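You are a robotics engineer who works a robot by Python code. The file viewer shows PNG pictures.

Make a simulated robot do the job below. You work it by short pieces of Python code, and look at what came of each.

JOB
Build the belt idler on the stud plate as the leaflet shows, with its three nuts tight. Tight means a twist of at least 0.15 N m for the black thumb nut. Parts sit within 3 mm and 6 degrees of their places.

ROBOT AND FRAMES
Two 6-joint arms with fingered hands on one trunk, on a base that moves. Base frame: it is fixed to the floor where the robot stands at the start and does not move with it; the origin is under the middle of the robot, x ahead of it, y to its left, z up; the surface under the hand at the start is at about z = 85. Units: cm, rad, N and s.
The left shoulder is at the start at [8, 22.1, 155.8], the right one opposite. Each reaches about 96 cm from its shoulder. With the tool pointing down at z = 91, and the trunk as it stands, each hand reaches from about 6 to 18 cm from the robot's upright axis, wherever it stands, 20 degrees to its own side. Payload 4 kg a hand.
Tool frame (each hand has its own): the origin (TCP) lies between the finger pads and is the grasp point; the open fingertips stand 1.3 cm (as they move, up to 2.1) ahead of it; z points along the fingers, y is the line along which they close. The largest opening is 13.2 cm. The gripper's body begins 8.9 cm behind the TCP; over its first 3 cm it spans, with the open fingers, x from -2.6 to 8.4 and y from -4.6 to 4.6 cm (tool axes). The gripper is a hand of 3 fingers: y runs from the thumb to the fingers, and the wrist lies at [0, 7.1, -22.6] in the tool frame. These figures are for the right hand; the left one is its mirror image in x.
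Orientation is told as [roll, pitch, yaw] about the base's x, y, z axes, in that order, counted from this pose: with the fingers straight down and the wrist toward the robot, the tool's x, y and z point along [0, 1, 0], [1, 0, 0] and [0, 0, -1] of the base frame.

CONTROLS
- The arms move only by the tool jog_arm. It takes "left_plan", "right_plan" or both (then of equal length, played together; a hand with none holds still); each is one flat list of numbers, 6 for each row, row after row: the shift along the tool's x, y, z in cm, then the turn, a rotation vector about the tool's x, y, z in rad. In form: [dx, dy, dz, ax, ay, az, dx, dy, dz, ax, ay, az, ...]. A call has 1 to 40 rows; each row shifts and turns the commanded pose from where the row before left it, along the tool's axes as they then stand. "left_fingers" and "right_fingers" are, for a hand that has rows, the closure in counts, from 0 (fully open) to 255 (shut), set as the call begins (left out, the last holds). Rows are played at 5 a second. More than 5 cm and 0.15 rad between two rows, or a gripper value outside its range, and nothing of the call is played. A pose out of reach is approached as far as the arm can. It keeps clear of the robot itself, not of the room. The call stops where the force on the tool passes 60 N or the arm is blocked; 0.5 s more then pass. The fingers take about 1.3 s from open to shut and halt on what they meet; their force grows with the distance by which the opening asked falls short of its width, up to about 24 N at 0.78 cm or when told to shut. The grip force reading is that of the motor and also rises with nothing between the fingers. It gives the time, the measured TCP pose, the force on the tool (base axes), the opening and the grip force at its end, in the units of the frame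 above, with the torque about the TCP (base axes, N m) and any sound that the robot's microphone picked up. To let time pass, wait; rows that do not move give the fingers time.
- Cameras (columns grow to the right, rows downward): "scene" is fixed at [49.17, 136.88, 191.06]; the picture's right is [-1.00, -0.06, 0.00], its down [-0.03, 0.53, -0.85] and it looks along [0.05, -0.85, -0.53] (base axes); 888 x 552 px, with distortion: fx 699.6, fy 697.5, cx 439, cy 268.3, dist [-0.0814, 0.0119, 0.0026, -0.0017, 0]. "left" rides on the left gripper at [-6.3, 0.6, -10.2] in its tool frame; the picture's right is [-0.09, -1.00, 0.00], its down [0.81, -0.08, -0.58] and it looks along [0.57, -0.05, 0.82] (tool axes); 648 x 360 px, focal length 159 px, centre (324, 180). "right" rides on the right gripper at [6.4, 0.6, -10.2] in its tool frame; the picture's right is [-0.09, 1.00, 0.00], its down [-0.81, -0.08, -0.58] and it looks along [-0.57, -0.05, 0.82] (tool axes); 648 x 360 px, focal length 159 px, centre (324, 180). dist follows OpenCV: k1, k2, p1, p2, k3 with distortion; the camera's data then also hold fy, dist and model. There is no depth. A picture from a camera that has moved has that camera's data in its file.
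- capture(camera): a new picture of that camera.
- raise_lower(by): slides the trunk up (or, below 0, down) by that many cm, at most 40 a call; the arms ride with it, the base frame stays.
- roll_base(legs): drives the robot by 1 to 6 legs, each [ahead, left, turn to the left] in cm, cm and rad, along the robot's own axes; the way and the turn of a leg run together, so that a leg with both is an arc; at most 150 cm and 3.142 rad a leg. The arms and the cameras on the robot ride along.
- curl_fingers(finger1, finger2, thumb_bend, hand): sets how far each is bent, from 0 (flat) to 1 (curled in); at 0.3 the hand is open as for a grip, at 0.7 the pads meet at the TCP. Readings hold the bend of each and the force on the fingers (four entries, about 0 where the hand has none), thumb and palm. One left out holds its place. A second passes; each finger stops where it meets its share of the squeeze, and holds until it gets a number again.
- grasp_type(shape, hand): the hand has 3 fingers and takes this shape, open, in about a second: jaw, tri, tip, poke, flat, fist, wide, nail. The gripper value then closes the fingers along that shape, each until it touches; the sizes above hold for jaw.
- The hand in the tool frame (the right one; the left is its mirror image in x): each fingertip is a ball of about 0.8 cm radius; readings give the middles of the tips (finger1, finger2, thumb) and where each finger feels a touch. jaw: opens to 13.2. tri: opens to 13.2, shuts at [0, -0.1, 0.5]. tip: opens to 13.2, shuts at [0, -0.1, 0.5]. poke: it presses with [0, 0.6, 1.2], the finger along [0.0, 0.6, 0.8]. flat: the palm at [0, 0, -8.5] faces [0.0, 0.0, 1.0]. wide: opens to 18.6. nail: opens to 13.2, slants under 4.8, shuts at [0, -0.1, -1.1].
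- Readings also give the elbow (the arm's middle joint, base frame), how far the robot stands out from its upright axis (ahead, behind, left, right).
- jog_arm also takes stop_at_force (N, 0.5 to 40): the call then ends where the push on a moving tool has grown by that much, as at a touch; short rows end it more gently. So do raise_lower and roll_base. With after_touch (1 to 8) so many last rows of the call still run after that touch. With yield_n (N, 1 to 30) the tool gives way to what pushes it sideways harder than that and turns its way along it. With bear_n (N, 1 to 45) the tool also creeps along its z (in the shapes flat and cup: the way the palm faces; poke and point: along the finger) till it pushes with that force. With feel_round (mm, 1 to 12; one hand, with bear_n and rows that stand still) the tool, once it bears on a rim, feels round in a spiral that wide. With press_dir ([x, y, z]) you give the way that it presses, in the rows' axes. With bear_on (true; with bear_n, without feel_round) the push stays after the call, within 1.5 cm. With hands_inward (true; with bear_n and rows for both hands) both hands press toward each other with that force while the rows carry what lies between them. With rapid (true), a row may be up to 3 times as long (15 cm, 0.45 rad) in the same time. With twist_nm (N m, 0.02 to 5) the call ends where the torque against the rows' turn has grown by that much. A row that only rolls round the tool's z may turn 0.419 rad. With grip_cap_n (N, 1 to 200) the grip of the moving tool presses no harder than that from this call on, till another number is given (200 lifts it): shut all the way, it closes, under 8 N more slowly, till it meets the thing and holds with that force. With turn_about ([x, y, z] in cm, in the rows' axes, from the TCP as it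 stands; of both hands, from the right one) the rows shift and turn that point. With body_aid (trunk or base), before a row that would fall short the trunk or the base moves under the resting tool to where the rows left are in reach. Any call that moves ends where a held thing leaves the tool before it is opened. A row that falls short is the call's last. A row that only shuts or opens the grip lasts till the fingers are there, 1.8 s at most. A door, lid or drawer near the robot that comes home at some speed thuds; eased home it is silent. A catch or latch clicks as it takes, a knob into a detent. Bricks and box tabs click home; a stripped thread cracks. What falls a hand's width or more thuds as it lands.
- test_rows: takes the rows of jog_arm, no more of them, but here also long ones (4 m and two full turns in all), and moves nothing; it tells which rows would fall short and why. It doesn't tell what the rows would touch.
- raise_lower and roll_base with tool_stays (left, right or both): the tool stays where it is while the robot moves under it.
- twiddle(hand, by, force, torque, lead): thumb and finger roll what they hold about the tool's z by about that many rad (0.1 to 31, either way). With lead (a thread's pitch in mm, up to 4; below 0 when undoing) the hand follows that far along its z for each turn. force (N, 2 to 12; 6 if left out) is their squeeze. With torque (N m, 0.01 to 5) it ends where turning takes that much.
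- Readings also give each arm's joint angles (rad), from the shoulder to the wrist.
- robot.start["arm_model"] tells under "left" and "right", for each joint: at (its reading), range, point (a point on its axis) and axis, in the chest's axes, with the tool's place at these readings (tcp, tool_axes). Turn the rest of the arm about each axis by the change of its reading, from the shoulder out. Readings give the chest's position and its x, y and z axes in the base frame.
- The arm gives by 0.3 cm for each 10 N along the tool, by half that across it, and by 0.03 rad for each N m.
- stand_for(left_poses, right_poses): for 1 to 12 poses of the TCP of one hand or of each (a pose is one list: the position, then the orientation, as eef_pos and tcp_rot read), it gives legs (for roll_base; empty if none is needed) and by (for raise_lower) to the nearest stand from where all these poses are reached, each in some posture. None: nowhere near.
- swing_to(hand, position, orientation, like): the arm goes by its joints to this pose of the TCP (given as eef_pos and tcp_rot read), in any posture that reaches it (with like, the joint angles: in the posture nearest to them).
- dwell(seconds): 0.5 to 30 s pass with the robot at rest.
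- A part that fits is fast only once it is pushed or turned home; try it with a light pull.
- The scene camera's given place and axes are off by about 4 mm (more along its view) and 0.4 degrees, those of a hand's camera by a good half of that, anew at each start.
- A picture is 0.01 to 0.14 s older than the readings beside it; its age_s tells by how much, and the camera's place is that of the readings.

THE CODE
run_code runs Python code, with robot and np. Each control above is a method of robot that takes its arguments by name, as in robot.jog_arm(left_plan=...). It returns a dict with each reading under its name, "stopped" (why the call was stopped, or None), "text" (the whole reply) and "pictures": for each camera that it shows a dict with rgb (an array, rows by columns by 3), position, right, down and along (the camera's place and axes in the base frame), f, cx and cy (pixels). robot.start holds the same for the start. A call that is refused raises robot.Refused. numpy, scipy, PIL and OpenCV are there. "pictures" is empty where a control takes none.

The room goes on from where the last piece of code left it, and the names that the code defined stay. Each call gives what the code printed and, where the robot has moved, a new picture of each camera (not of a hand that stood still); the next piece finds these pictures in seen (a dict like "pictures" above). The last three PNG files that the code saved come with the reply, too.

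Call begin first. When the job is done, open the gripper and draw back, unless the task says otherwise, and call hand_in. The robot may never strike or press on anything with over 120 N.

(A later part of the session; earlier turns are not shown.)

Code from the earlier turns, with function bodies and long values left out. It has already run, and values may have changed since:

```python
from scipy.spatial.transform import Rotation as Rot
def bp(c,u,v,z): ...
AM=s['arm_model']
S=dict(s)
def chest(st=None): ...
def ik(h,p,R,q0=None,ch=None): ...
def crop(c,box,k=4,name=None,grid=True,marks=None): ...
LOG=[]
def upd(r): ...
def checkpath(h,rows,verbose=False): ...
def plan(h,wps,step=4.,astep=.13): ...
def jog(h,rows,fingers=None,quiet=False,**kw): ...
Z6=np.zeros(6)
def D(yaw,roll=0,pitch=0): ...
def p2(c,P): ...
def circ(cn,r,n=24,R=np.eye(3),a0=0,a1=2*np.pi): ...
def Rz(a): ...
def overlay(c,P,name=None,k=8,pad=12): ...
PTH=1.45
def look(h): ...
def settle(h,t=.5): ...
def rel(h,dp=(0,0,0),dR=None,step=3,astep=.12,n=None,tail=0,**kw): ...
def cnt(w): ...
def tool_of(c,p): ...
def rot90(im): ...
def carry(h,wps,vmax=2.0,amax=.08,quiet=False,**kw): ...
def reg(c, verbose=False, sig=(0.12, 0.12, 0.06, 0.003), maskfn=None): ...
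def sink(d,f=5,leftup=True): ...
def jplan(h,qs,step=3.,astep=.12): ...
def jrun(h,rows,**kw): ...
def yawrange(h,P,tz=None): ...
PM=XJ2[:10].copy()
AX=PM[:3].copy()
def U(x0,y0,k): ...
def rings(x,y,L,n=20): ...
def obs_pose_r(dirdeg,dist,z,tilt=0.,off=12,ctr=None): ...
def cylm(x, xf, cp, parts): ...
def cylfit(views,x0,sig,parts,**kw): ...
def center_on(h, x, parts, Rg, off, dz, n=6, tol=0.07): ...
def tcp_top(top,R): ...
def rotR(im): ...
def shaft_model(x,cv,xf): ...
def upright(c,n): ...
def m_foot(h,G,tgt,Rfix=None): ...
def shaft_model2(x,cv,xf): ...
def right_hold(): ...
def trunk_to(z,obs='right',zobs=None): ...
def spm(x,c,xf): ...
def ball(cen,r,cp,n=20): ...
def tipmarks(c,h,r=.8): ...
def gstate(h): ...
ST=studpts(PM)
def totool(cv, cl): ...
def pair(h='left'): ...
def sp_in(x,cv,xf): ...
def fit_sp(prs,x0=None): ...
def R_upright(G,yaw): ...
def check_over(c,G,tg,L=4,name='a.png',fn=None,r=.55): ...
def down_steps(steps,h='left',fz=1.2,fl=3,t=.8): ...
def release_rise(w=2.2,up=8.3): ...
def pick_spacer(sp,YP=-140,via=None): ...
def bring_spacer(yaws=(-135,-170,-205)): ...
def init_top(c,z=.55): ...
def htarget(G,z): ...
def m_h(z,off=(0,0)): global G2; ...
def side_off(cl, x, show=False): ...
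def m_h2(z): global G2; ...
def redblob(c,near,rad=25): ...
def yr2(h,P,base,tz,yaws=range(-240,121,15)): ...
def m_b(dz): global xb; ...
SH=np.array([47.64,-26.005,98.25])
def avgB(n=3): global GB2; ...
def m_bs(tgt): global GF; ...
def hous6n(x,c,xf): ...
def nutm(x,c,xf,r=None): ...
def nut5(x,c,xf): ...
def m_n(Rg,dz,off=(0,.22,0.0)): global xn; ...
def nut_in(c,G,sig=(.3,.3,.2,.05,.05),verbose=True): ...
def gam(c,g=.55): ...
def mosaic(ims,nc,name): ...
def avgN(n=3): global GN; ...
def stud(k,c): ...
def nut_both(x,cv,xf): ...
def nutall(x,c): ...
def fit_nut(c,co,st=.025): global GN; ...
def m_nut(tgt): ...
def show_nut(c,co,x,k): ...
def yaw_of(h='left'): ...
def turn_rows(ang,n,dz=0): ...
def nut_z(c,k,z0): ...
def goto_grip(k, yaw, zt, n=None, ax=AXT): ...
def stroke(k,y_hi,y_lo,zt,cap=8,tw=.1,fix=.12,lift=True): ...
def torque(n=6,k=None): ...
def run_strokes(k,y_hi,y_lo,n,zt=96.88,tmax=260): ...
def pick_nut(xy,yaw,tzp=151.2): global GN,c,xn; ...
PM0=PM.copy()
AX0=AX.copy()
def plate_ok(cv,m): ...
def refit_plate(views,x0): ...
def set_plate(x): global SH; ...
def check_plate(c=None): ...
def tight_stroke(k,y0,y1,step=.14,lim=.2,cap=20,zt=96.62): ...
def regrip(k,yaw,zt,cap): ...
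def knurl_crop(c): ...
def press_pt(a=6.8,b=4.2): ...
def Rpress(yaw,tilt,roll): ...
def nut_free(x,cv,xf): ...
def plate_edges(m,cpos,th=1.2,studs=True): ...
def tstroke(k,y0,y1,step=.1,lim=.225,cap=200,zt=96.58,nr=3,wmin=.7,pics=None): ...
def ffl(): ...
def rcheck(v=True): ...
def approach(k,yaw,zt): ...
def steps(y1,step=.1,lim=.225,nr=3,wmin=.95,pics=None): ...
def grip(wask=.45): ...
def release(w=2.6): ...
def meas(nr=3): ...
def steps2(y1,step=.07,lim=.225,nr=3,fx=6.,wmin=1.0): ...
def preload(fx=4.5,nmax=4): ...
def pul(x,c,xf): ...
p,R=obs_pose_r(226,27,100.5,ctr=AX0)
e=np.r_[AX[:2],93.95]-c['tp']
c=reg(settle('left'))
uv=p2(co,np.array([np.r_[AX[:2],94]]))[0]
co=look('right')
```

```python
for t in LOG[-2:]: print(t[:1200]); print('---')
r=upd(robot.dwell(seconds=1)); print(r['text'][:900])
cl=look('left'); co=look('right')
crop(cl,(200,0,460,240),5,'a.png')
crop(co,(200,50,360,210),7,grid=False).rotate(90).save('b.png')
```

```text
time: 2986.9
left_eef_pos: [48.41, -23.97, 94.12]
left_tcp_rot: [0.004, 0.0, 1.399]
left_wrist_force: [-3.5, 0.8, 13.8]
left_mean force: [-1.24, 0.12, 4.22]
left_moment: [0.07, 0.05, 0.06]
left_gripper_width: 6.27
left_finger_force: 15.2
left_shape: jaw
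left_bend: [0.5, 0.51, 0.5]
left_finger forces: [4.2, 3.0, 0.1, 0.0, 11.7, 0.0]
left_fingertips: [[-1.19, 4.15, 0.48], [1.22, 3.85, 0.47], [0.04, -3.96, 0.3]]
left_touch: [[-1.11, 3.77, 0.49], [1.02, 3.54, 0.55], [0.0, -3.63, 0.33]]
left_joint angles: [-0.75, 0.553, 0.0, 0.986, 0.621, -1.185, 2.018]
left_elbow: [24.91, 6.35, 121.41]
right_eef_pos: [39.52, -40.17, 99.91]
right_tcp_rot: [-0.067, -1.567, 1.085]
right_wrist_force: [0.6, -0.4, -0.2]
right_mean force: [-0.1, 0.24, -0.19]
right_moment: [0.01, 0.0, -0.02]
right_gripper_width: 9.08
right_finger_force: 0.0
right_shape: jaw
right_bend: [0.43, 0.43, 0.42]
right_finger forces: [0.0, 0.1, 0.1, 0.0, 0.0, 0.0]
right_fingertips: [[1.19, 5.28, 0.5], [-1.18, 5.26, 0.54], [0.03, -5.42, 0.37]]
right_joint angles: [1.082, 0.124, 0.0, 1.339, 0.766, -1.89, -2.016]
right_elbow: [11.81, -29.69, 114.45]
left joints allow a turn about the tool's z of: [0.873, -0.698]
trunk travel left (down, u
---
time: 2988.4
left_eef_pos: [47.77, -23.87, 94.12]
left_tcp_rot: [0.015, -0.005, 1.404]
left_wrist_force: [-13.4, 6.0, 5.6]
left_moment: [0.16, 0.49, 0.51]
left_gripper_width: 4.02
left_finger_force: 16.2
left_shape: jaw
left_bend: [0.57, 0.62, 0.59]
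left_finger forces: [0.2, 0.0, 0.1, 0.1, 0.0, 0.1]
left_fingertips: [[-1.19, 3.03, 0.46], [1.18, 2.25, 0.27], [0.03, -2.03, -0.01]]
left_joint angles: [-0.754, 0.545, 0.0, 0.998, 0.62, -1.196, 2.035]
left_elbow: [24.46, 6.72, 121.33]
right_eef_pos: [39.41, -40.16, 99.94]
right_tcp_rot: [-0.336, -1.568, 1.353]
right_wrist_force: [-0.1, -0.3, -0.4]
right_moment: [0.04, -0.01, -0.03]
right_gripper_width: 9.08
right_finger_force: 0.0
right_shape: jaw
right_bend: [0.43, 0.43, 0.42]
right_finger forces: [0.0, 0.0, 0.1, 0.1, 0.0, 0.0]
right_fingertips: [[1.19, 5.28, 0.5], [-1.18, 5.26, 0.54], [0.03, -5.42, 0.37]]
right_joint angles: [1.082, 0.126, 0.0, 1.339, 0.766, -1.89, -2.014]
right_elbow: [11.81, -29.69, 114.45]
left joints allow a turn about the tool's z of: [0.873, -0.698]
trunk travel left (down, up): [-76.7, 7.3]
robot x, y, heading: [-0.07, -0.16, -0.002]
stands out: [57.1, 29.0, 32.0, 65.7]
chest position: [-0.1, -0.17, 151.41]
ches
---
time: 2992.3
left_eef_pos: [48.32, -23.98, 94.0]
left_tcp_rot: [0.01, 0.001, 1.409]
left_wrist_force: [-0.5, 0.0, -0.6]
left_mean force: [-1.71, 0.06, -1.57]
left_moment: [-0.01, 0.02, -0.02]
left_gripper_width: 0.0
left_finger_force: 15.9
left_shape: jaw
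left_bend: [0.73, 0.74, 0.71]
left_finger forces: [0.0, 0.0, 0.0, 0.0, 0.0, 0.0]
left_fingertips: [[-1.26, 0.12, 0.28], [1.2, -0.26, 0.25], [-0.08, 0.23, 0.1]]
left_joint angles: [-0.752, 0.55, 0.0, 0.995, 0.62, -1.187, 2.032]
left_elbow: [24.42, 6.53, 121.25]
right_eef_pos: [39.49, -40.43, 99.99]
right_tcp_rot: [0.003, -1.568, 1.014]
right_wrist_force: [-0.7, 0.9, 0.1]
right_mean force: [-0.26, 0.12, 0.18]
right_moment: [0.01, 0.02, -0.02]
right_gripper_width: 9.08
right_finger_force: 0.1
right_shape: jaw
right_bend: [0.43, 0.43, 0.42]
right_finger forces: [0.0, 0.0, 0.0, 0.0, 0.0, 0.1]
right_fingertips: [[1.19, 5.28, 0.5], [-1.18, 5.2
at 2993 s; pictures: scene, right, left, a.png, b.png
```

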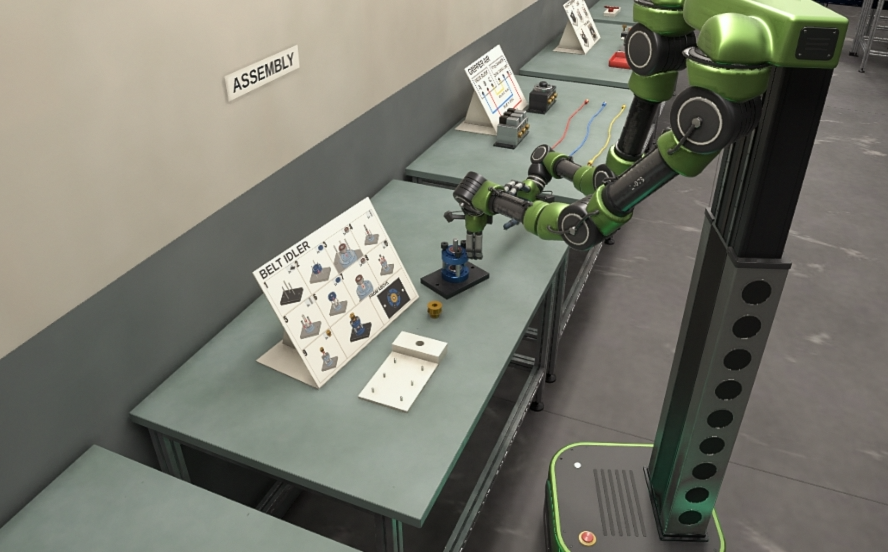

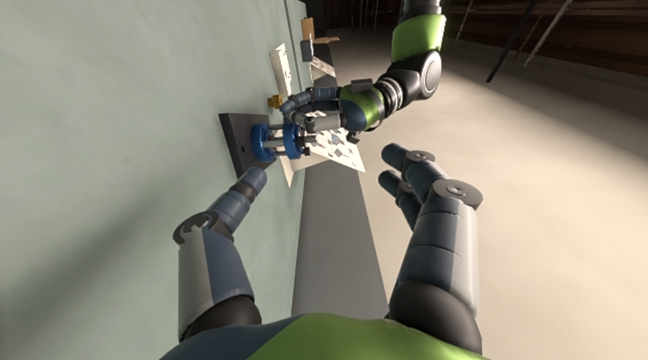

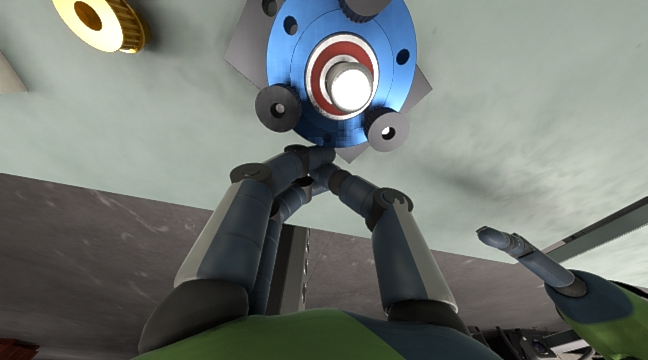

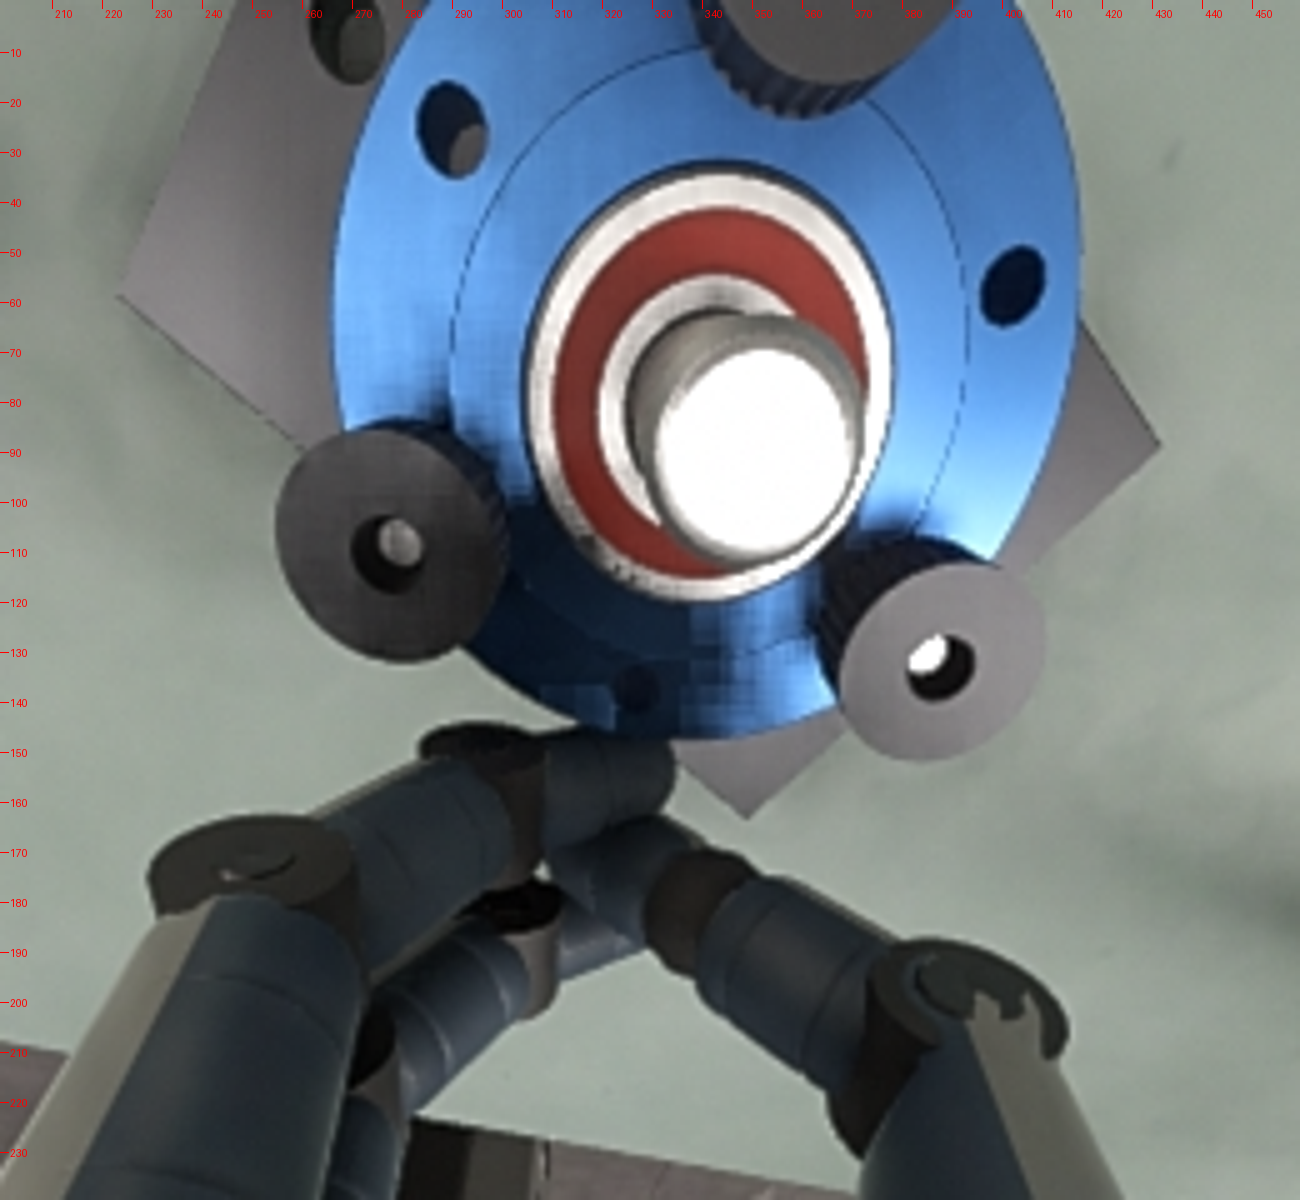

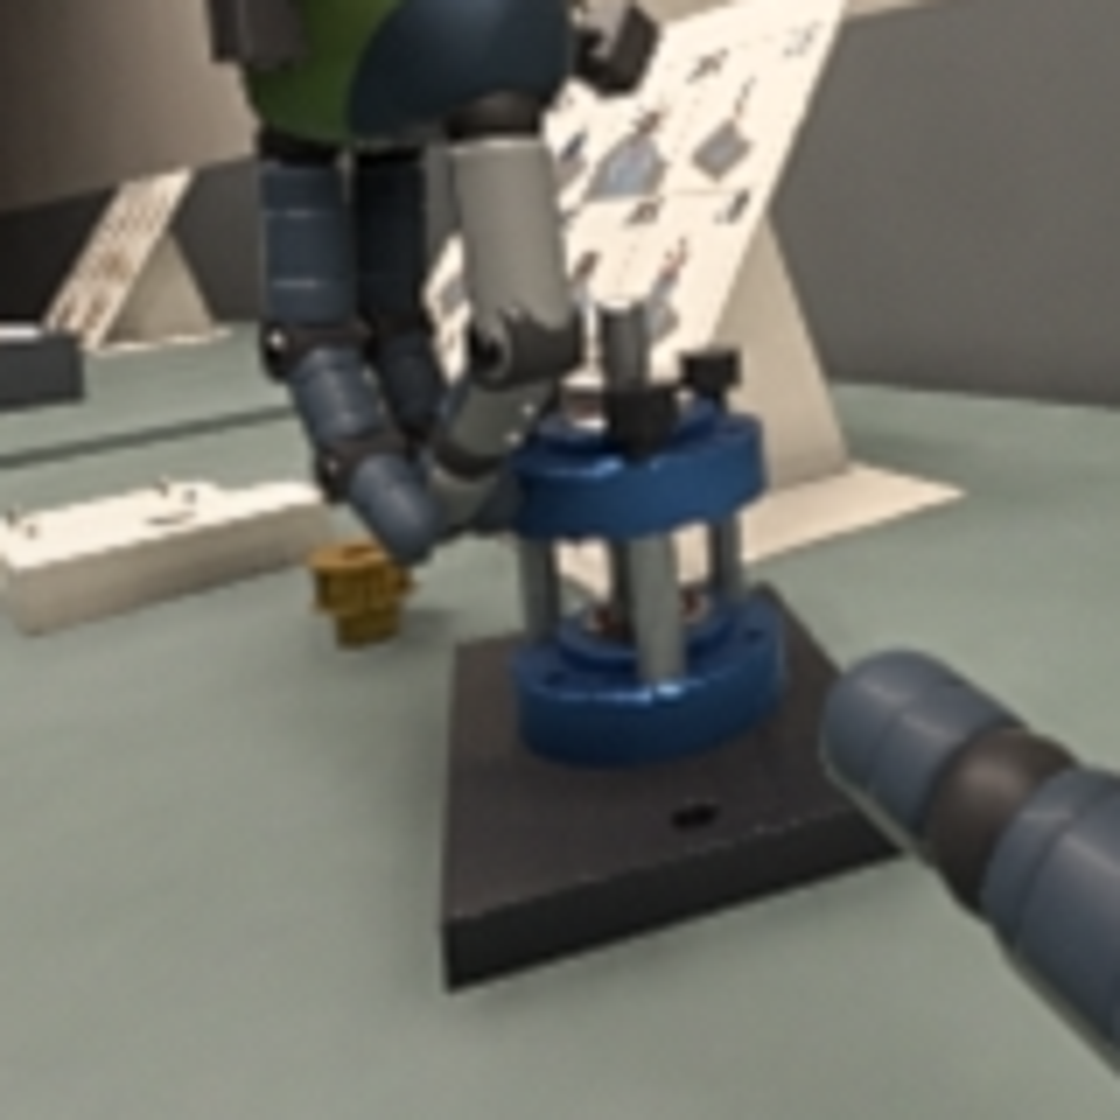

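```python
rel('left',[-2,.3,0],step=.5,stop_at_force=4,tail=1)
rel('left',[0,0,8],step=1.5,stop_at_force=4,tail=1)
jog('left',[Z6]*6,fingers=cnt(8),grip_cap_n=200,quiet=True)
carry('left',[([50,-24.5,103],None)],vmax=2)
cl=settle('left'); co=look('right')
crop(cl,(220,20,440,200),6,'a.png')
```

```text
left t 2996.4 pos [ 46.24 -23.8   94.01] rot [0.008, 0.001, 1.409] F [0.2, -0.8, 0.7] M [0.0, -0.02, 0.0] w 0.0 gf 16.5 stop None
left t 3000.6 pos [ 46.33 -23.91 102.11] rot [0.008, 0.001, 1.409] F [0.8, -0.2, 0.0] M [-0.01, 0.01, -0.01] w 0.0 gf 15.6 stop None
left t 3004.2 pos [ 49.94 -24.44 102.83] rot [0.011, 0.0, 1.406] F [0.3, -0.9, 0.5] M [0.0, -0.05, 0.05] w 8.0 gf 0.0 stop None
at 3005 s; pictures: scene, left, a.png
```

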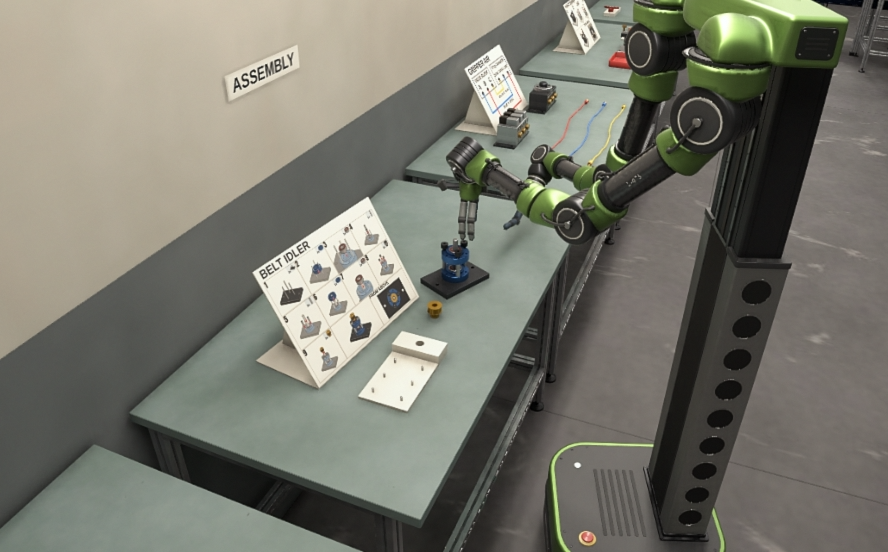

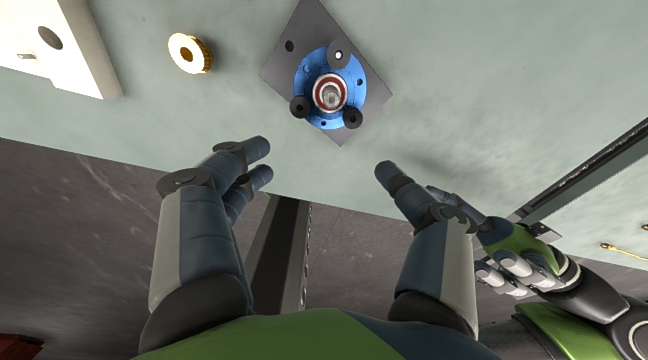

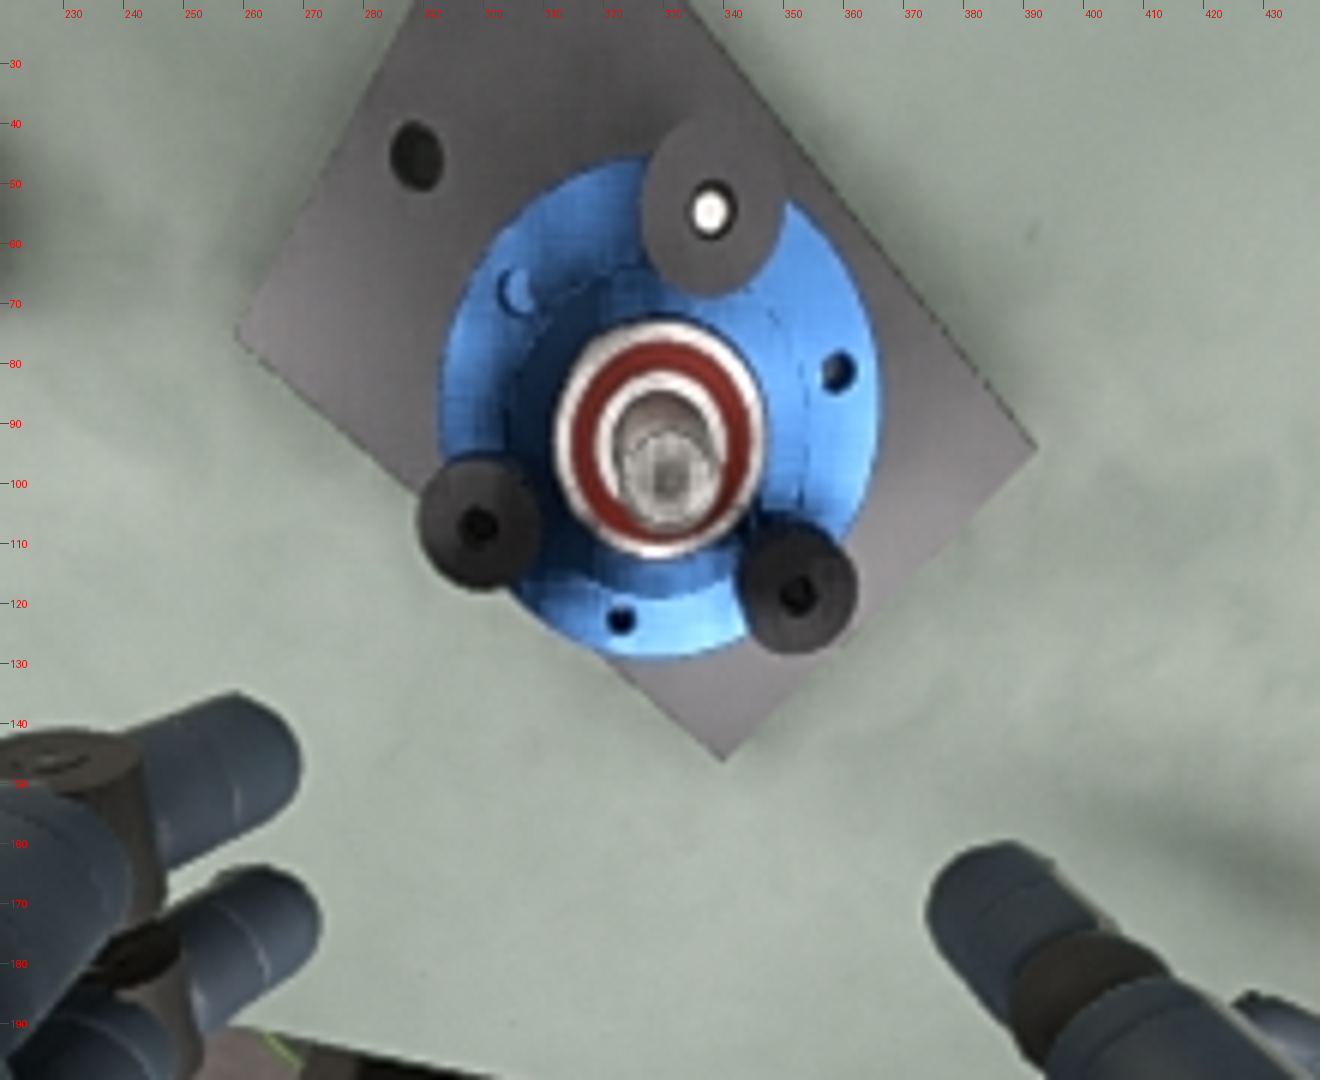

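```python
A_=bp(cl,258.5,75.5,86.536); B_=bp(cl,340,146.5,86.536); C_=bp(cl,392.5,94,86.536); print(A_,B_,C_,np.linalg.norm(A_-B_),np.linalg.norm(B_-C_))
th=np.arctan2(*(B_-A_)[[1,0]]); x=refit_plate([cl],np.r_[(A_+C_)/2,th]); set_plate(x)
xr=refit_plate([co],x)
P,Tn=plate_edges(PM,cl['position'],PTH)
P=np.vstack([P]+[circ(np.r_[ST[k][:2],96.4],1.0,16)[0] for k in range(3)]+[circ(SH,.75,12)[0]])
uv=p2(cl,P); overlay(cl,P[uv[:,1]>5],'a.png',k=6)
c=reg(cl); print([round(nut_z(c,k,96.4),2) for k in range(3)])
```

```text
[ 55.63 -15.7   86.54] [ 44.29 -26.91  86.54] [ 52.07 -34.72  86.54] 15.95083359217343 11.025736810731962
fit [53.808, -25.216, 86.555, -2.355] 
 sd [0.007, 0.007, 0.016, 0.001] n 83 / 97 cost 15.1
plate [ 53.81 -25.22  86.54  -2.35] turned deg -16.65 moved [6.21 0.84 0.  ]
fit [53.725, -25.586, 86.519, -2.364] 
 sd [0.024, 0.027, 0.019, 0.002] n 73 / 77 cost 22.3
[np.float64(96.33), np.float64(96.43), np.float64(96.41)]
at 3005 s; pictures: a.png
```

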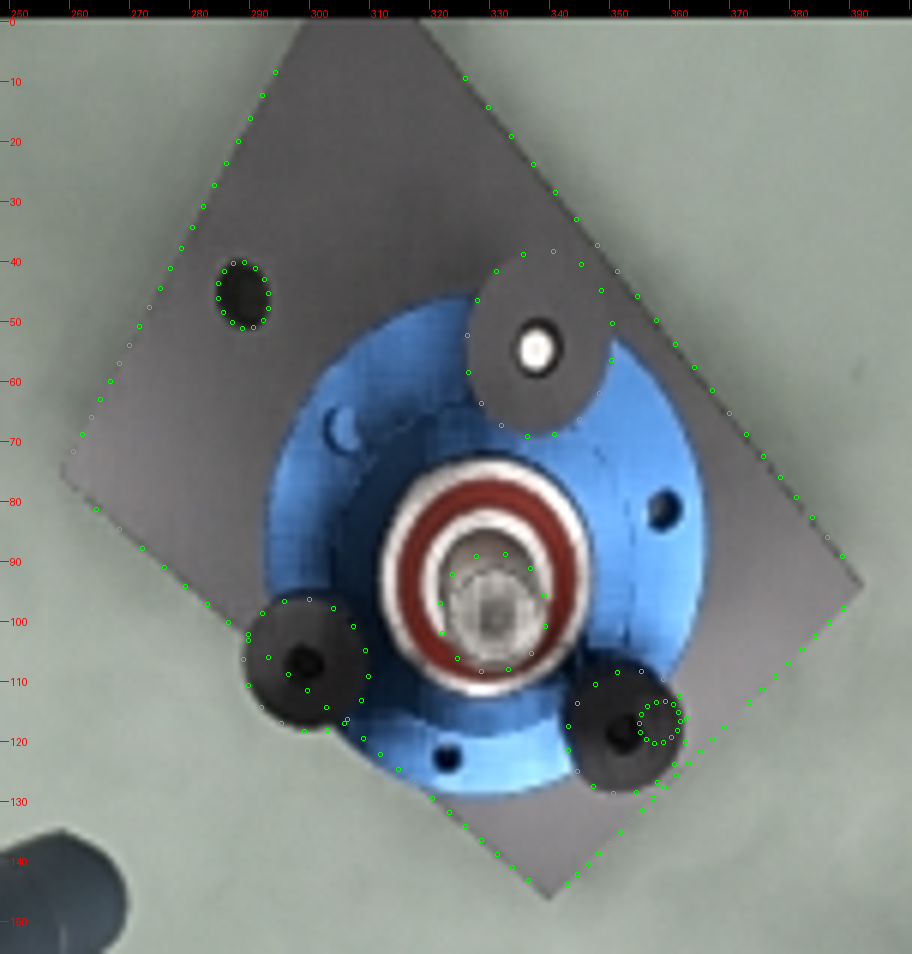

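```python
def yr(h,P,tz=None,st=15):
    c0,A=chest(); ch=(np.array([c0[0],c0[1],tz or c0[2]]),A); out=[]
    for yaw in range(-180,180,st):
        best=(None,9,-9)
        for s5 in (-1,1):
          for s7 in (-1,1):
            q0=[0,.4,0,1.2,.5*s5,-1.3,1.8*s7]
            q,e,m=ik(h,np.array(P,float),D(yaw),q0,ch)
            if e<.05 and m>best[2] and q[5]<0: best=(q,e,m)
        if best[2]>.03: out.append('%d(%.2f%s)'%(yaw,best[2],'+' if best[0][6]>0 else '-'))
    return ' '.join(out)
for h,P in (('right',[58.7,-30.1,86.9]),('right',[53.7,-29.3,86.9]),('left',[60.5,-18.6,86.9]),('left',[52,-17.8,86.9]),('left',[58.7,-30.1,86.9]),('right',[60.5,-18.6,86.9])):
    for tz in (151,141):
        print(h,P,tz,yr(h,P,tz))
print(np.array(AM['right']['range']))
```

```text
right [58.7, -30.1, 86.9] 151 -180(0.10+) -165(0.48+) -150(0.80+) -135(0.82+) -120(0.67+) -105(0.52+) -90(0.39+) -75(0.28+) -60(0.20+) -45(0.16+) -30(0.15+) -15(0.16+) 0(0.16-) 15(0.15-) 30(0.16-) 45(0.21-) 60(0.30-) 75(0.41-) 90(0.54-) 105(0.69-) 120(0.85-) 135(0.75-) 150(0.42-) 165(0.03-)
right [58.7, -30.1, 86.9] 141 -180(0.05+) -165(0.36+) -150(0.64+) -135(0.58+) -120(0.44+) -105(0.29+) -90(0.14+) 60(0.03-) 75(0.17-) 90(0.31-) 105(0.46-) 120(0.60-) 135(0.60-) 150(0.31-)
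right [53.7, -29.3, 86.9] 151 -180(0.09+) -165(0.47+) -150(0.79+) -135(0.77+) -120(0.61+) -105(0.46+) -90(0.31+) -75(0.19+) -60(0.08+) 45(0.10-) 60(0.20-) 75(0.33-) 90(0.48-) 105(0.64-) 120(0.80-) 135(0.74-) 150(0.42-) 165(0.03-)
right [53.7, -29.3, 86.9] 141 -180(0.05+) -165(0.36+) -150(0.63+) -135(0.54+) -120(0.39+) -105(0.23+) -90(0.08+) 75(0.11-) 90(0.26-) 105(0.41-) 120(0.56-) 135(0.59-) 150(0.31-)
left [60.5, -18.6, 86.9] 151 
left [60.5, -18.6, 86.9] 141 -180(0.74-) -165(0.67-) -150(0.45-) 75(0.45+) 90(0.67+) 105(0.74+) 120(0.41+) 135(0.05+) 150(0.05-) 165(0.41-)
left [52, -17.8, 86.9] 151 -180(0.82-) -165(0.71-) -150(0.53-) 60(0.41+) 75(0.64+) 90(0.78+) 105(0.75+) 120(0.38+) 150(0.21-) 165(0.61-)
left [52, -17.8, 86.9] 141 -180(0.74-) -165(0.66-) -150(0.52-) -135(0.39-) -120(0.27-) -105(0.19-) -90(0.15-) 0(0.19+) 15(0.16+) 30(0.23+) 45(0.34+) 60(0.46+) 75(0.60+) 90(0.73+) 105(0.58+) 120(0.27+) 150(0.13-) 165(0.45-)
left [58.7, -30.1, 86.9] 151 
left [58.7, -30.1, 86.9] 141 
right [60.5, -18.6, 86.9] 151 -165(0.16+) -150(0.53+) -135(0.85+) -120(0.82+) -105(0.67+) -90(0.53+) -75(0.40+) -60(0.31+) -45(0.26+) -30(0.18+) 45(0.26-) 60(0.28-) 75(0.35-) 90(0.46-) 105(0.59-) 120(0.73-) 135(0.89-) 150(0.71-) 165(0.37-)
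right [60.5, -18.6, 86.9] 141 -165(0.10+) -150(0.41+) -135(0.69+) -120(0.57+) -105(0.43+) -90(0.28+) -75(0.14+) 75(0.07-) 90(0.21-) 105(0.35-) 120(0.50-) 135(0.64-) 150(0.56-) 165(0.27-)
[[-1.87  1.87]
 [-1.15  2.16]
 [ 0.    0.  ]
 [ 0.03  2.57]
 [-2.86  2.86]
 [-2.01  2.01]
 [-3.    3.  ]]
at 3005 s; pictures: none, as the robot has not moved
```

```python
carry('left',[([45,-14,105],D(95))],vmax=3)
cl=settle('left'); print(refit_plate([cl],PM[:4]))
q0=np.array(S['right_joint angles'])
qa,e,m=ik('right',np.array([46,-48,108.]),D(75),[.5,.4,0,1.2,0,-1.3,-1.5]); print(qa,e,m)
qT,e,m=ik('right',np.array([52,-44,106.]),D(-141),[0,.4,0,1.2,.5,-1.3,1.8]); print(qT,e,m)
rows,pts=jplan('right',[qa,(qa+qT)/2,qT]); P=np.array([p for p,R in pts]); print(len(rows),P.min(0),P.max(0),checkpath('right',rows))
for p,R in pts[::4]: print(p.round(1),R[:,2].round(2),(p+R@[8.4,0,-10]).round(1))
uv=p2(cl,np.array([[63.1,-16.5,85.03],[78,-24.6,85.03]])); print(uv)
```

```text
left t 3006.5 pos [ 44.92 -13.96 105.05] rot [0.004, -0.002, 1.656] F [-0.2, 0.1, 0.9] M [0.0, 0.02, -0.04] w 8.01 gf 0.1 stop None
fit [53.688, -25.226, 86.563, -2.36] 
 sd [0.01, 0.011, 0.018, 0.002] n 55 / 69 cost 9.9
[ 53.69 -25.23  86.56  -2.36]
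[ 0.44  0.25  0.    1.86 -0.73 -1.87 -2.06] 3.260531427569959e-14 0.1323918667276438
[ 0.59  0.29  0.    1.74  0.67 -1.75  2.09] 7.429925921198533e-14 0.2597308033647061
55 [ 39.8  -53.7   97.24] [ 59.85 -40.19 110.75] (np.float64(0.0), np.float64(0.12), array([ 0.59,  0.29,  0.  ,  1.73,  0.67, -1.74,  2.09]))
[ 39.8 -40.2  99.2] [ 0.48  0.87 -0.1 ] [ 27.6 -44.8 100.3]
[ 40.8 -41.   97.4] [ 0.29  0.84 -0.46] [ 30.  -46.4 102.4]
[ 42.2 -43.4  98. ] [ 0.13  0.64 -0.75] [ 32.8 -47.5 106.1]
[ 44.1 -46.2 101.5] [ 0.03  0.34 -0.94] [ 35.8 -47.5 111.5]
[ 46.2 -48.1 107.9] [-0. -0. -1.] [ 38.1 -45.9 117.9]
[ 51.4 -47.8 107.6] [ 0.31  0.01 -0.95] [ 41.5 -43.5 114.9]
[ 55.6 -48.4 108.4] [ 0.55 -0.05 -0.83] [ 45.8 -41.5 113.5]
[ 58.5 -49.7 109.6] [ 0.7  -0.17 -0.7 ] [ 50.4 -40.3 113.6]
[ 59.8 -51.4 110.6] [ 0.73 -0.32 -0.6 ] [ 54.6 -40.3 115. ]
[ 59.6 -53.  110.7] [ 0.67 -0.47 -0.57] [ 57.8 -41.6 116.8]
[ 58.4 -53.7 109.8] [ 0.54 -0.56 -0.63] [ 59.8 -43.9 118.3]
[ 56.5 -53.  108.2] [ 0.37 -0.54 -0.75] [ 60.5 -46.7 118.9]
[ 54.5 -50.5 106.6] [ 0.2  -0.41 -0.89] [ 59.9 -49.1 118.4]
[ 52.8 -46.5 105.7] [ 0.06 -0.16 -0.99] [ 58.5 -50.5 116.8]
[[ 373.91  -55.57]
 [ 572.69 -391.83]]
at 3007 s; pictures: scene, left
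```

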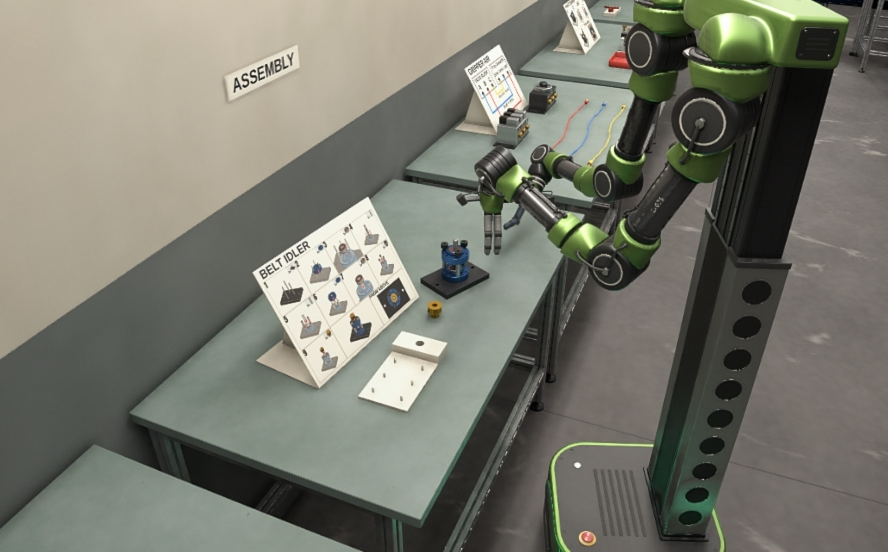

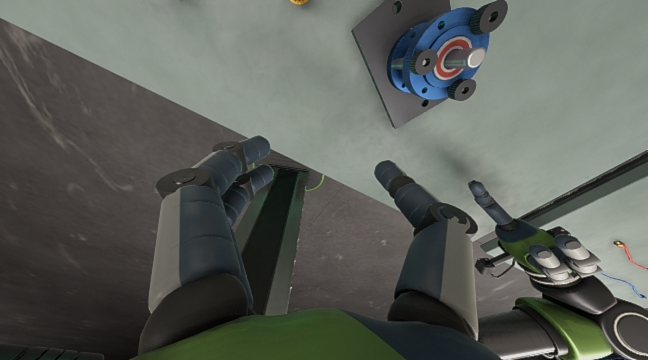

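```python
jog('right',[Z6]*4,fingers=cnt(7.5),grip_cap_n=200,quiet=True)
jrun('right',rows); print(S['right_joint angles'],S['right_fingertips'])
tp=np.array(S['right_fingertips'])
# pusher line: thumb and the finger on the tool's -x side
f=tp[np.argmin(tp[:2,0])]; t=tp[2]; print(f,t)
def pusher_pose(x,a0,gap,z):
    # plate pose x; both balls 'gap' off the b=+5.5 edge
    u=np.array([np.cos(x[3]),np.sin(x[3]),0]); v=np.array([-u[1],u[0],0])
    dl=f-t; ang=np.arctan2(dl[0],dl[1])      # line's azimuth = yaw+ang
    R=D(np.degrees(x[3]-ang)); mid=np.r_[x[:2],0]+a0*u+(5.51+.8+gap)*v
    m=(f+t)/2; p=mid-R@np.r_[m[:2],0]; p[2]=z
    return p,R
p,R=pusher_pose(PM[:4],-1.5,1.0,103); print(p,np.degrees(np.arctan2(R[1,1],R[0,1])))
carry('right',[(p,R)],vmax=2.5)
c=settle('right'); xr=refit_plate([c],PM[:4]+[0,-.2,0,0]); print(xr-PM[:4])
```

```text
right t 3017.2 pos [ 58.74 -53.5  110.01] rot [0.336, -0.867, -1.179] F [0.0, 0.2, 0.7] M [0.02, -0.04, 0.02] w 7.58 gf 0.1 stop None
right t 3021.0 pos [ 52.13 -43.91 106.01] rot [0.004, 0.001, -2.459] F [0.0, 0.4, -0.4] M [-0.01, -0.01, 0.04] w 7.58 gf 0.2 stop None
[0.593, 0.284, 0.0, 1.758, 0.675, -1.751, 2.086] [[1.2, 4.45, 0.49], [-1.2, 4.64, 0.58], [-0.04, -4.67, 0.38]]
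[-1.2   4.64  0.58] [-0.04 -4.67  0.38]
[ 60.52 -29.71 103.  ] -127.84966666027645
right t 3023.5 pos [ 60.53 -29.66 102.73] rot [-0.004, -0.003, -2.238] F [0.9, 0.2, -0.2] M [-0.01, 0.02, -0.01] w 7.58 gf 0.1 stop None
fit [53.9, -25.288, 86.528, -2.363] 
 sd [0.016, 0.016, 0.018, 0.003] n 59 / 59 cost 17.9
[ 0.09 -0.07 -0.01 -0.01]
at 3024 s; pictures: scene, right
```

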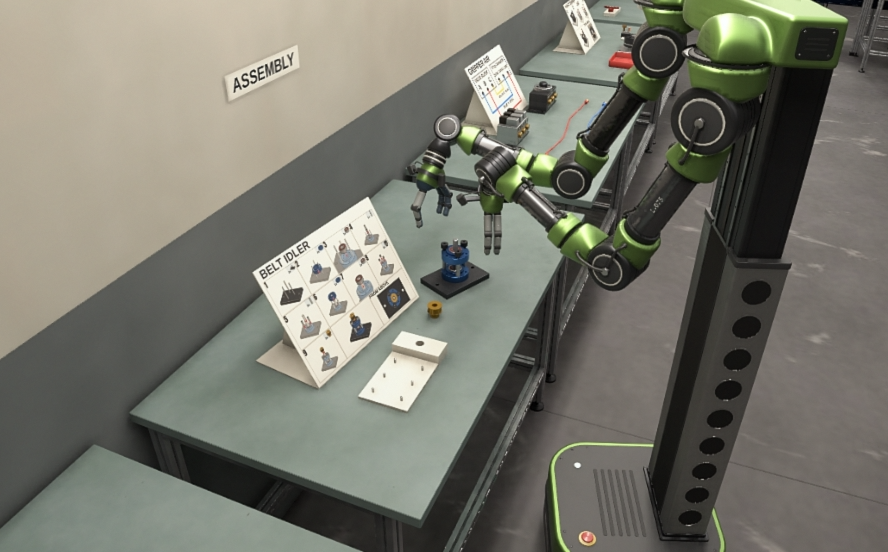

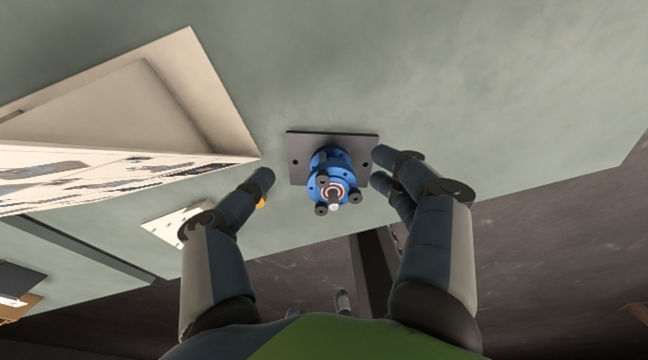

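```python
s1=bp(c,190.5,25.5,85.1); s2=bp(c,261,156,85.1); print(s1,s2)
nrm=np.cross(s1-s2,[0,0,1]); nrm/=np.linalg.norm(nrm)
p,R=pusher_pose(xr,-1.5,1.0,87.05)
for q in ([0,-5.5,.4],[0,-7.5,-5],[8.4,0,-10],[0,-4.6,-12]): print((p+R@q).round(1),round((p+R@q-s2)@nrm,1))
carry('right',[(p+[0,0,3],R)],vmax=2.5)
c=settle('right'); xr=refit_plate([c],xr); p,R=pusher_pose(xr,-1.5,1.0,87.05)
rel('right',p-c['tp'],R@c['tR'].T,step=.5,stop_at_force=3,tail=1); gstate('right')
c=settle('right'); xr=refit_plate([c],xr); print(c['tp'],p)
```

```text
[ 80.14 -25.03  85.1 ] [ 63.5  -16.07  85.1 ]
[ 64.  -25.5  86.6] 8.1
[ 65.2 -24.   92. ] 6.1
[ 67.2 -35.   97. ] 15.0
[ 63.4 -26.2  99. ] 9.0
right t 3026.3 pos [ 60.56 -29.98  90.33] rot [-0.003, 0.002, -2.235] F [0.5, 0.2, 0.7] M [-0.02, 0.04, 0.02] w 7.58 gf 0.1 stop None
fit [53.853, -25.247, 86.597, -2.358] 
 sd [0.015, 0.014, 0.012, 0.002] n 67 / 67 cost 23.2
right t 3028.7 pos [ 60.74 -29.6   87.04] rot [0.004, -0.002, -2.245] F [-0.1, 0.9, 0.1] M [-0.02, 0.0, 0.01] w 7.58 gf 0.1 stop None
   tips [[1.2, 4.45, 0.49], [-1.2, 4.64, 0.58], [-0.04, -4.67, 0.38]] F [0.0, 0.0, 0.1, 0.0, 0.0, 0.1] gf 0.1 w 7.58 touch [[1.07, 0.65, 1.54], [-1.08, 0.68, 1.56], [-0.01, -0.01, 0.71]]
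fit [53.926, -25.229, 86.572, -2.361] 
 sd [0.016, 0.023, 0.014, 0.002] n 55 / 57 cost 20.7
[ 60.73 -29.7   87.04] [ 60.55 -29.76  87.05]
at 3029 s; pictures: scene, right
```

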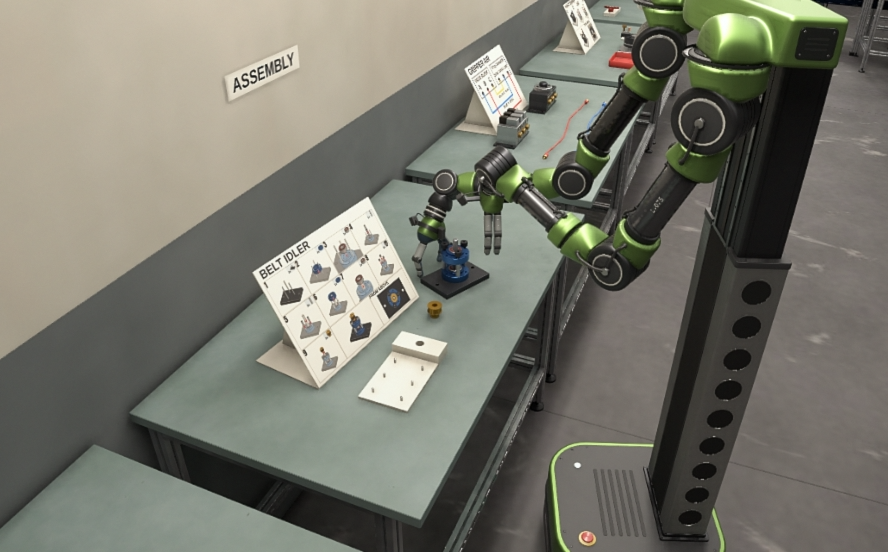

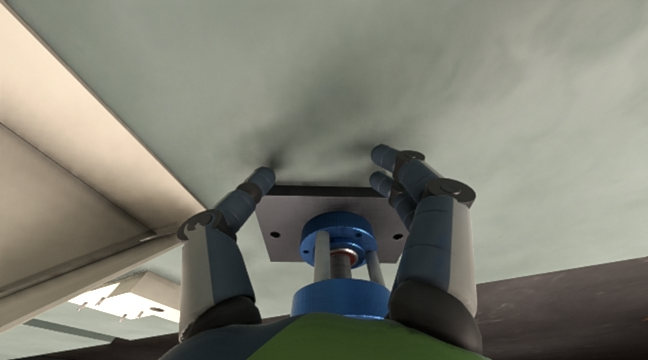

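```python
TIL=Rot.from_rotvec([0,-np.radians(4),0]).as_matrix()
print((R@TIL)[:,2]@R[:,0])   # should be below 0: the fingers lean toward the plate, the wrist away
def uv_(th): return np.array([np.cos(th),np.sin(th)]),np.array([-np.sin(th),np.cos(th)])
def next_pose(x,ds):
    u0,v0=uv_(PM0[3]); dth=PM0[3]-x[3]; um,vm=uv_(x[3]+dth/2)
    tot=((x[:2]-PM0[:2])@v0)/(vm@v0); fr=min(1,ds/max(tot,1e-3))
    u1,v1=uv_(x[3]+dth*fr/2); y=x.copy(); y[:2]-=v1*tot*fr; y[3]+=dth*fr; return y,tot
def push_to(y,a0=-1.5,gap=0.):
    c=look('right'); p,R=pusher_pose(y,a0,gap,86.88)
    r=rel('right',p-c['tp'],R@TIL@c['tR'].T,step=.15,astep=.015,stop_at_force=12,tail=2)
    print('   ',S['right_finger forces'],S['right_mean force'],S['right_fingertips'])
    return r
push_to(xr,gap=.3)
y,tot=next_pose(xr,.8); print(y,tot); push_to(y)
c=settle('right'); xr=refit_plate([c],y+np.r_[uv_(y[3])[1]*.15,0,0]); print(xr-y)
P,Tn=plate_edges(np.r_[xr,PM[4:]],c['position'],PTH); overlay(c,P,'a.png',k=6)
```

```text
-0.0697564737441253
right t 3031.0 pos [ 60.05 -29.14  86.86] rot [-0.067, 0.004, -2.234] F [0.5, 0.2, -0.4] M [-0.02, -0.01, 0.04] w 7.58 gf 0.1 stop None
    [0.0, 0.1, 0.1, 0.0, 0.0, 0.0] [-0.17, 0.12, 0.0] [[1.2, 4.45, 0.49], [-1.2, 4.64, 0.58], [-0.04, -4.67, 0.38]]
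[ 53.35 -24.67  86.57  -2.32] 5.238353812430335
right t 3033.9 pos [ 59.88 -28.45  86.85] rot [-0.069, 0.004, -2.2] F [3.5, -6.3, 0.6] M [0.0, -0.05, -0.22] w 7.58 gf 0.1 stop None
    [0.1, 1.1, 0.1, 0.1, 6.1, 0.1] [3.54, -5.48, 0.03] [[1.2, 4.45, 0.49], [-1.15, 4.42, 0.56], [-0.01, -4.61, 0.53]]
fit [53.636, -24.864, 86.576, -2.32] 
 sd [0.019, 0.028, 0.017, 0.003] n 55 / 67 cost 30.9
[ 0.29 -0.19  0.   -0.  ]
at 3034 s; pictures: scene, right, a.png
```

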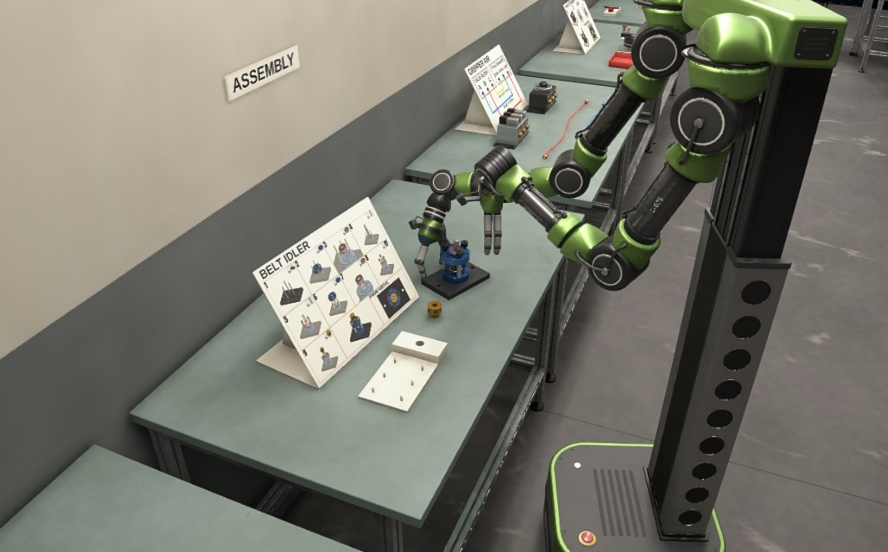

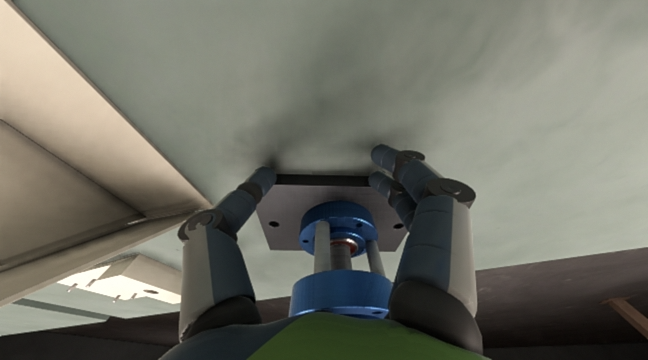

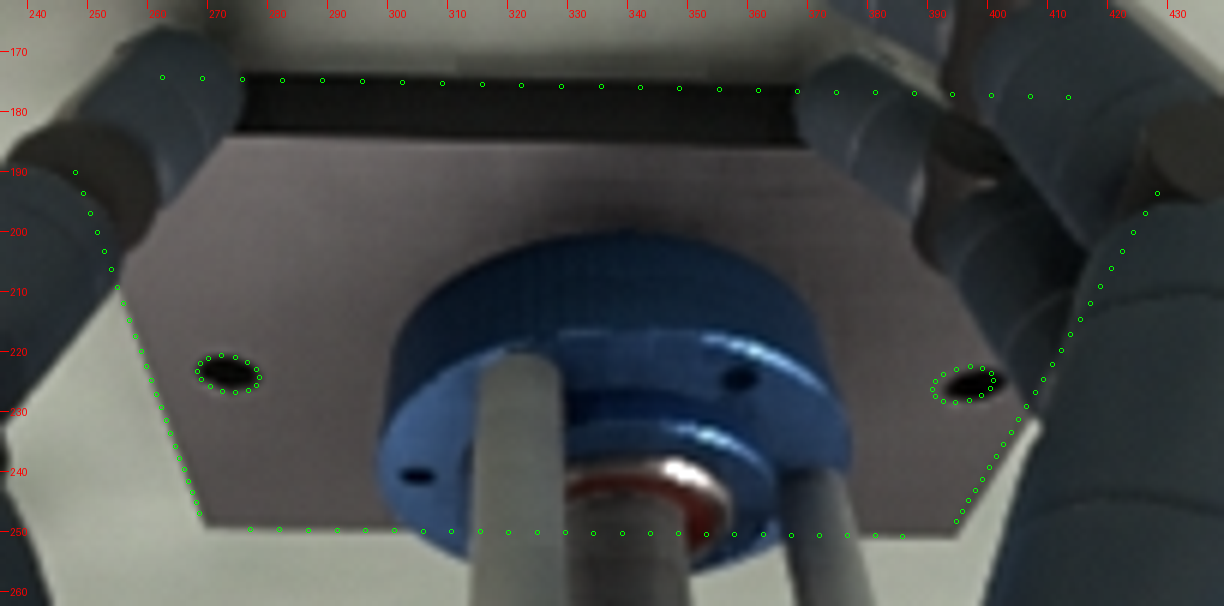

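```python
for i in range(7):
    y,tot=next_pose(xr,1.0); print('to go %.2f turn %.1f'%(tot,np.degrees(PM0[3]-xr[3])))
    if tot<.15: break
    r=push_to(y,gap=-.22)
    c=settle('right'); xr=refit_plate([c],y); print(xr-y)
    if r['stopped'] or np.linalg.norm((xr-y)[:2])>.5: break
print(xr, xr-PM0[:4])
```

```text
to go 4.79 turn 14.6
right t 3037.2 pos [ 59.17 -27.    86.9 ] rot [-0.067, 0.002, -2.139] F [7.1, -4.4, 2.0] M [0.09, -0.08, -0.08] w 7.66 gf 0.0 stop None
    [0.0, 4.0, 0.0, 0.0, 4.9, 0.0] [7.47, -4.98, 1.08] [[1.2, 4.45, 0.49], [-1.28, 4.57, 0.53], [0.04, -4.7, 0.56]]
fit [52.713, -24.225, 86.562, -2.247] 
 sd [0.019, 0.019, 0.011, 0.002] n 55 / 57 cost 18.2
[-0.17 -0.02 -0.01  0.02]
to go 3.65 turn 10.4
right t 3040.2 pos [ 58.42 -26.1   86.8 ] rot [-0.07, -0.005, -2.08] F [8.0, -4.7, 1.9] M [0.0, -0.03, -0.07] w 7.51 gf 0.1 stop None
    [0.0, 4.0, 0.1, 0.0, 5.3, 0.0] [7.15, -4.53, 0.74] [[1.2, 4.45, 0.49], [-1.25, 4.64, 0.56], [0.1, -4.6, 0.38]]
fit [51.827, -23.596, 86.571, -2.195] 
 sd [0.02, 0.019, 0.012, 0.002] n 58 / 61 cost 19.7
[-0.09  0.02  0.01  0.  ]
to go 2.56 turn 7.5
right t 3042.9 pos [ 57.48 -25.36  86.9 ] rot [-0.068, 0.002, -2.017] F [8.4, -3.3, 1.4] M [0.0, 0.0, -0.11] w 7.57 gf 0.1 stop None
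    [0.0, 3.5, 0.0, 0.0, 5.5, 0.0] [8.53, -3.54, 1.25] [[1.2, 4.45, 0.49], [-1.17, 4.52, 0.52], [0.0, -4.67, 0.44]]
fit [51.006, -23.22, 86.54, -2.131] 
 sd [0.019, 0.016, 0.01, 0.002] n 57 / 60 cost 15.2
[ 0.01 -0.19 -0.03  0.01]
to go 1.66 turn 3.8
right t 3046.1 pos [ 56.69 -24.64  86.8 ] rot [-0.07, 0.001, -1.972] F [8.3, -3.5, -0.5] M [-0.04, -0.04, -0.13] w 7.63 gf 0.1 stop None
    [0.1, 3.1, 0.0, 0.0, 5.3, 0.0] [7.73, -2.45, -1.44] [[1.2, 4.45, 0.49], [-1.11, 4.63, 0.57], [0.03, -4.67, 0.51]]
fit [50.084, -22.628, 86.535, -2.087] 
 sd [0.016, 0.013, 0.009, 0.002] n 60 / 64 cost 14.5
[-0.06  0.08 -0.    0.  ]
to go 0.57 turn 1.3
right t 3048.4 pos [ 56.18 -24.22  86.84] rot [-0.061, -0.002, -1.937] F [7.6, -3.1, -1.2] M [-0.04, -0.03, -0.08] w 7.38 gf 0.1 stop None
    [0.0, 3.3, 0.1, 0.0, 5.1, 0.0] [7.55, -3.76, -0.55] [[1.2, 4.45, 0.49], [-1.22, 4.52, 0.52], [-0.05, -4.59, 0.39]]
fit [49.556, -22.422, 86.547, -2.048] 
 sd [0.017, 0.013, 0.009, 0.002] n 61 / 63 cost 14.5
[-0.03 -0.07  0.01  0.02]
to go 0.00 turn -1.0
[ 49.56 -22.42  86.55  -2.05] [1.96 3.63 0.01 0.02]
at 3049 s; pictures: scene, right
```

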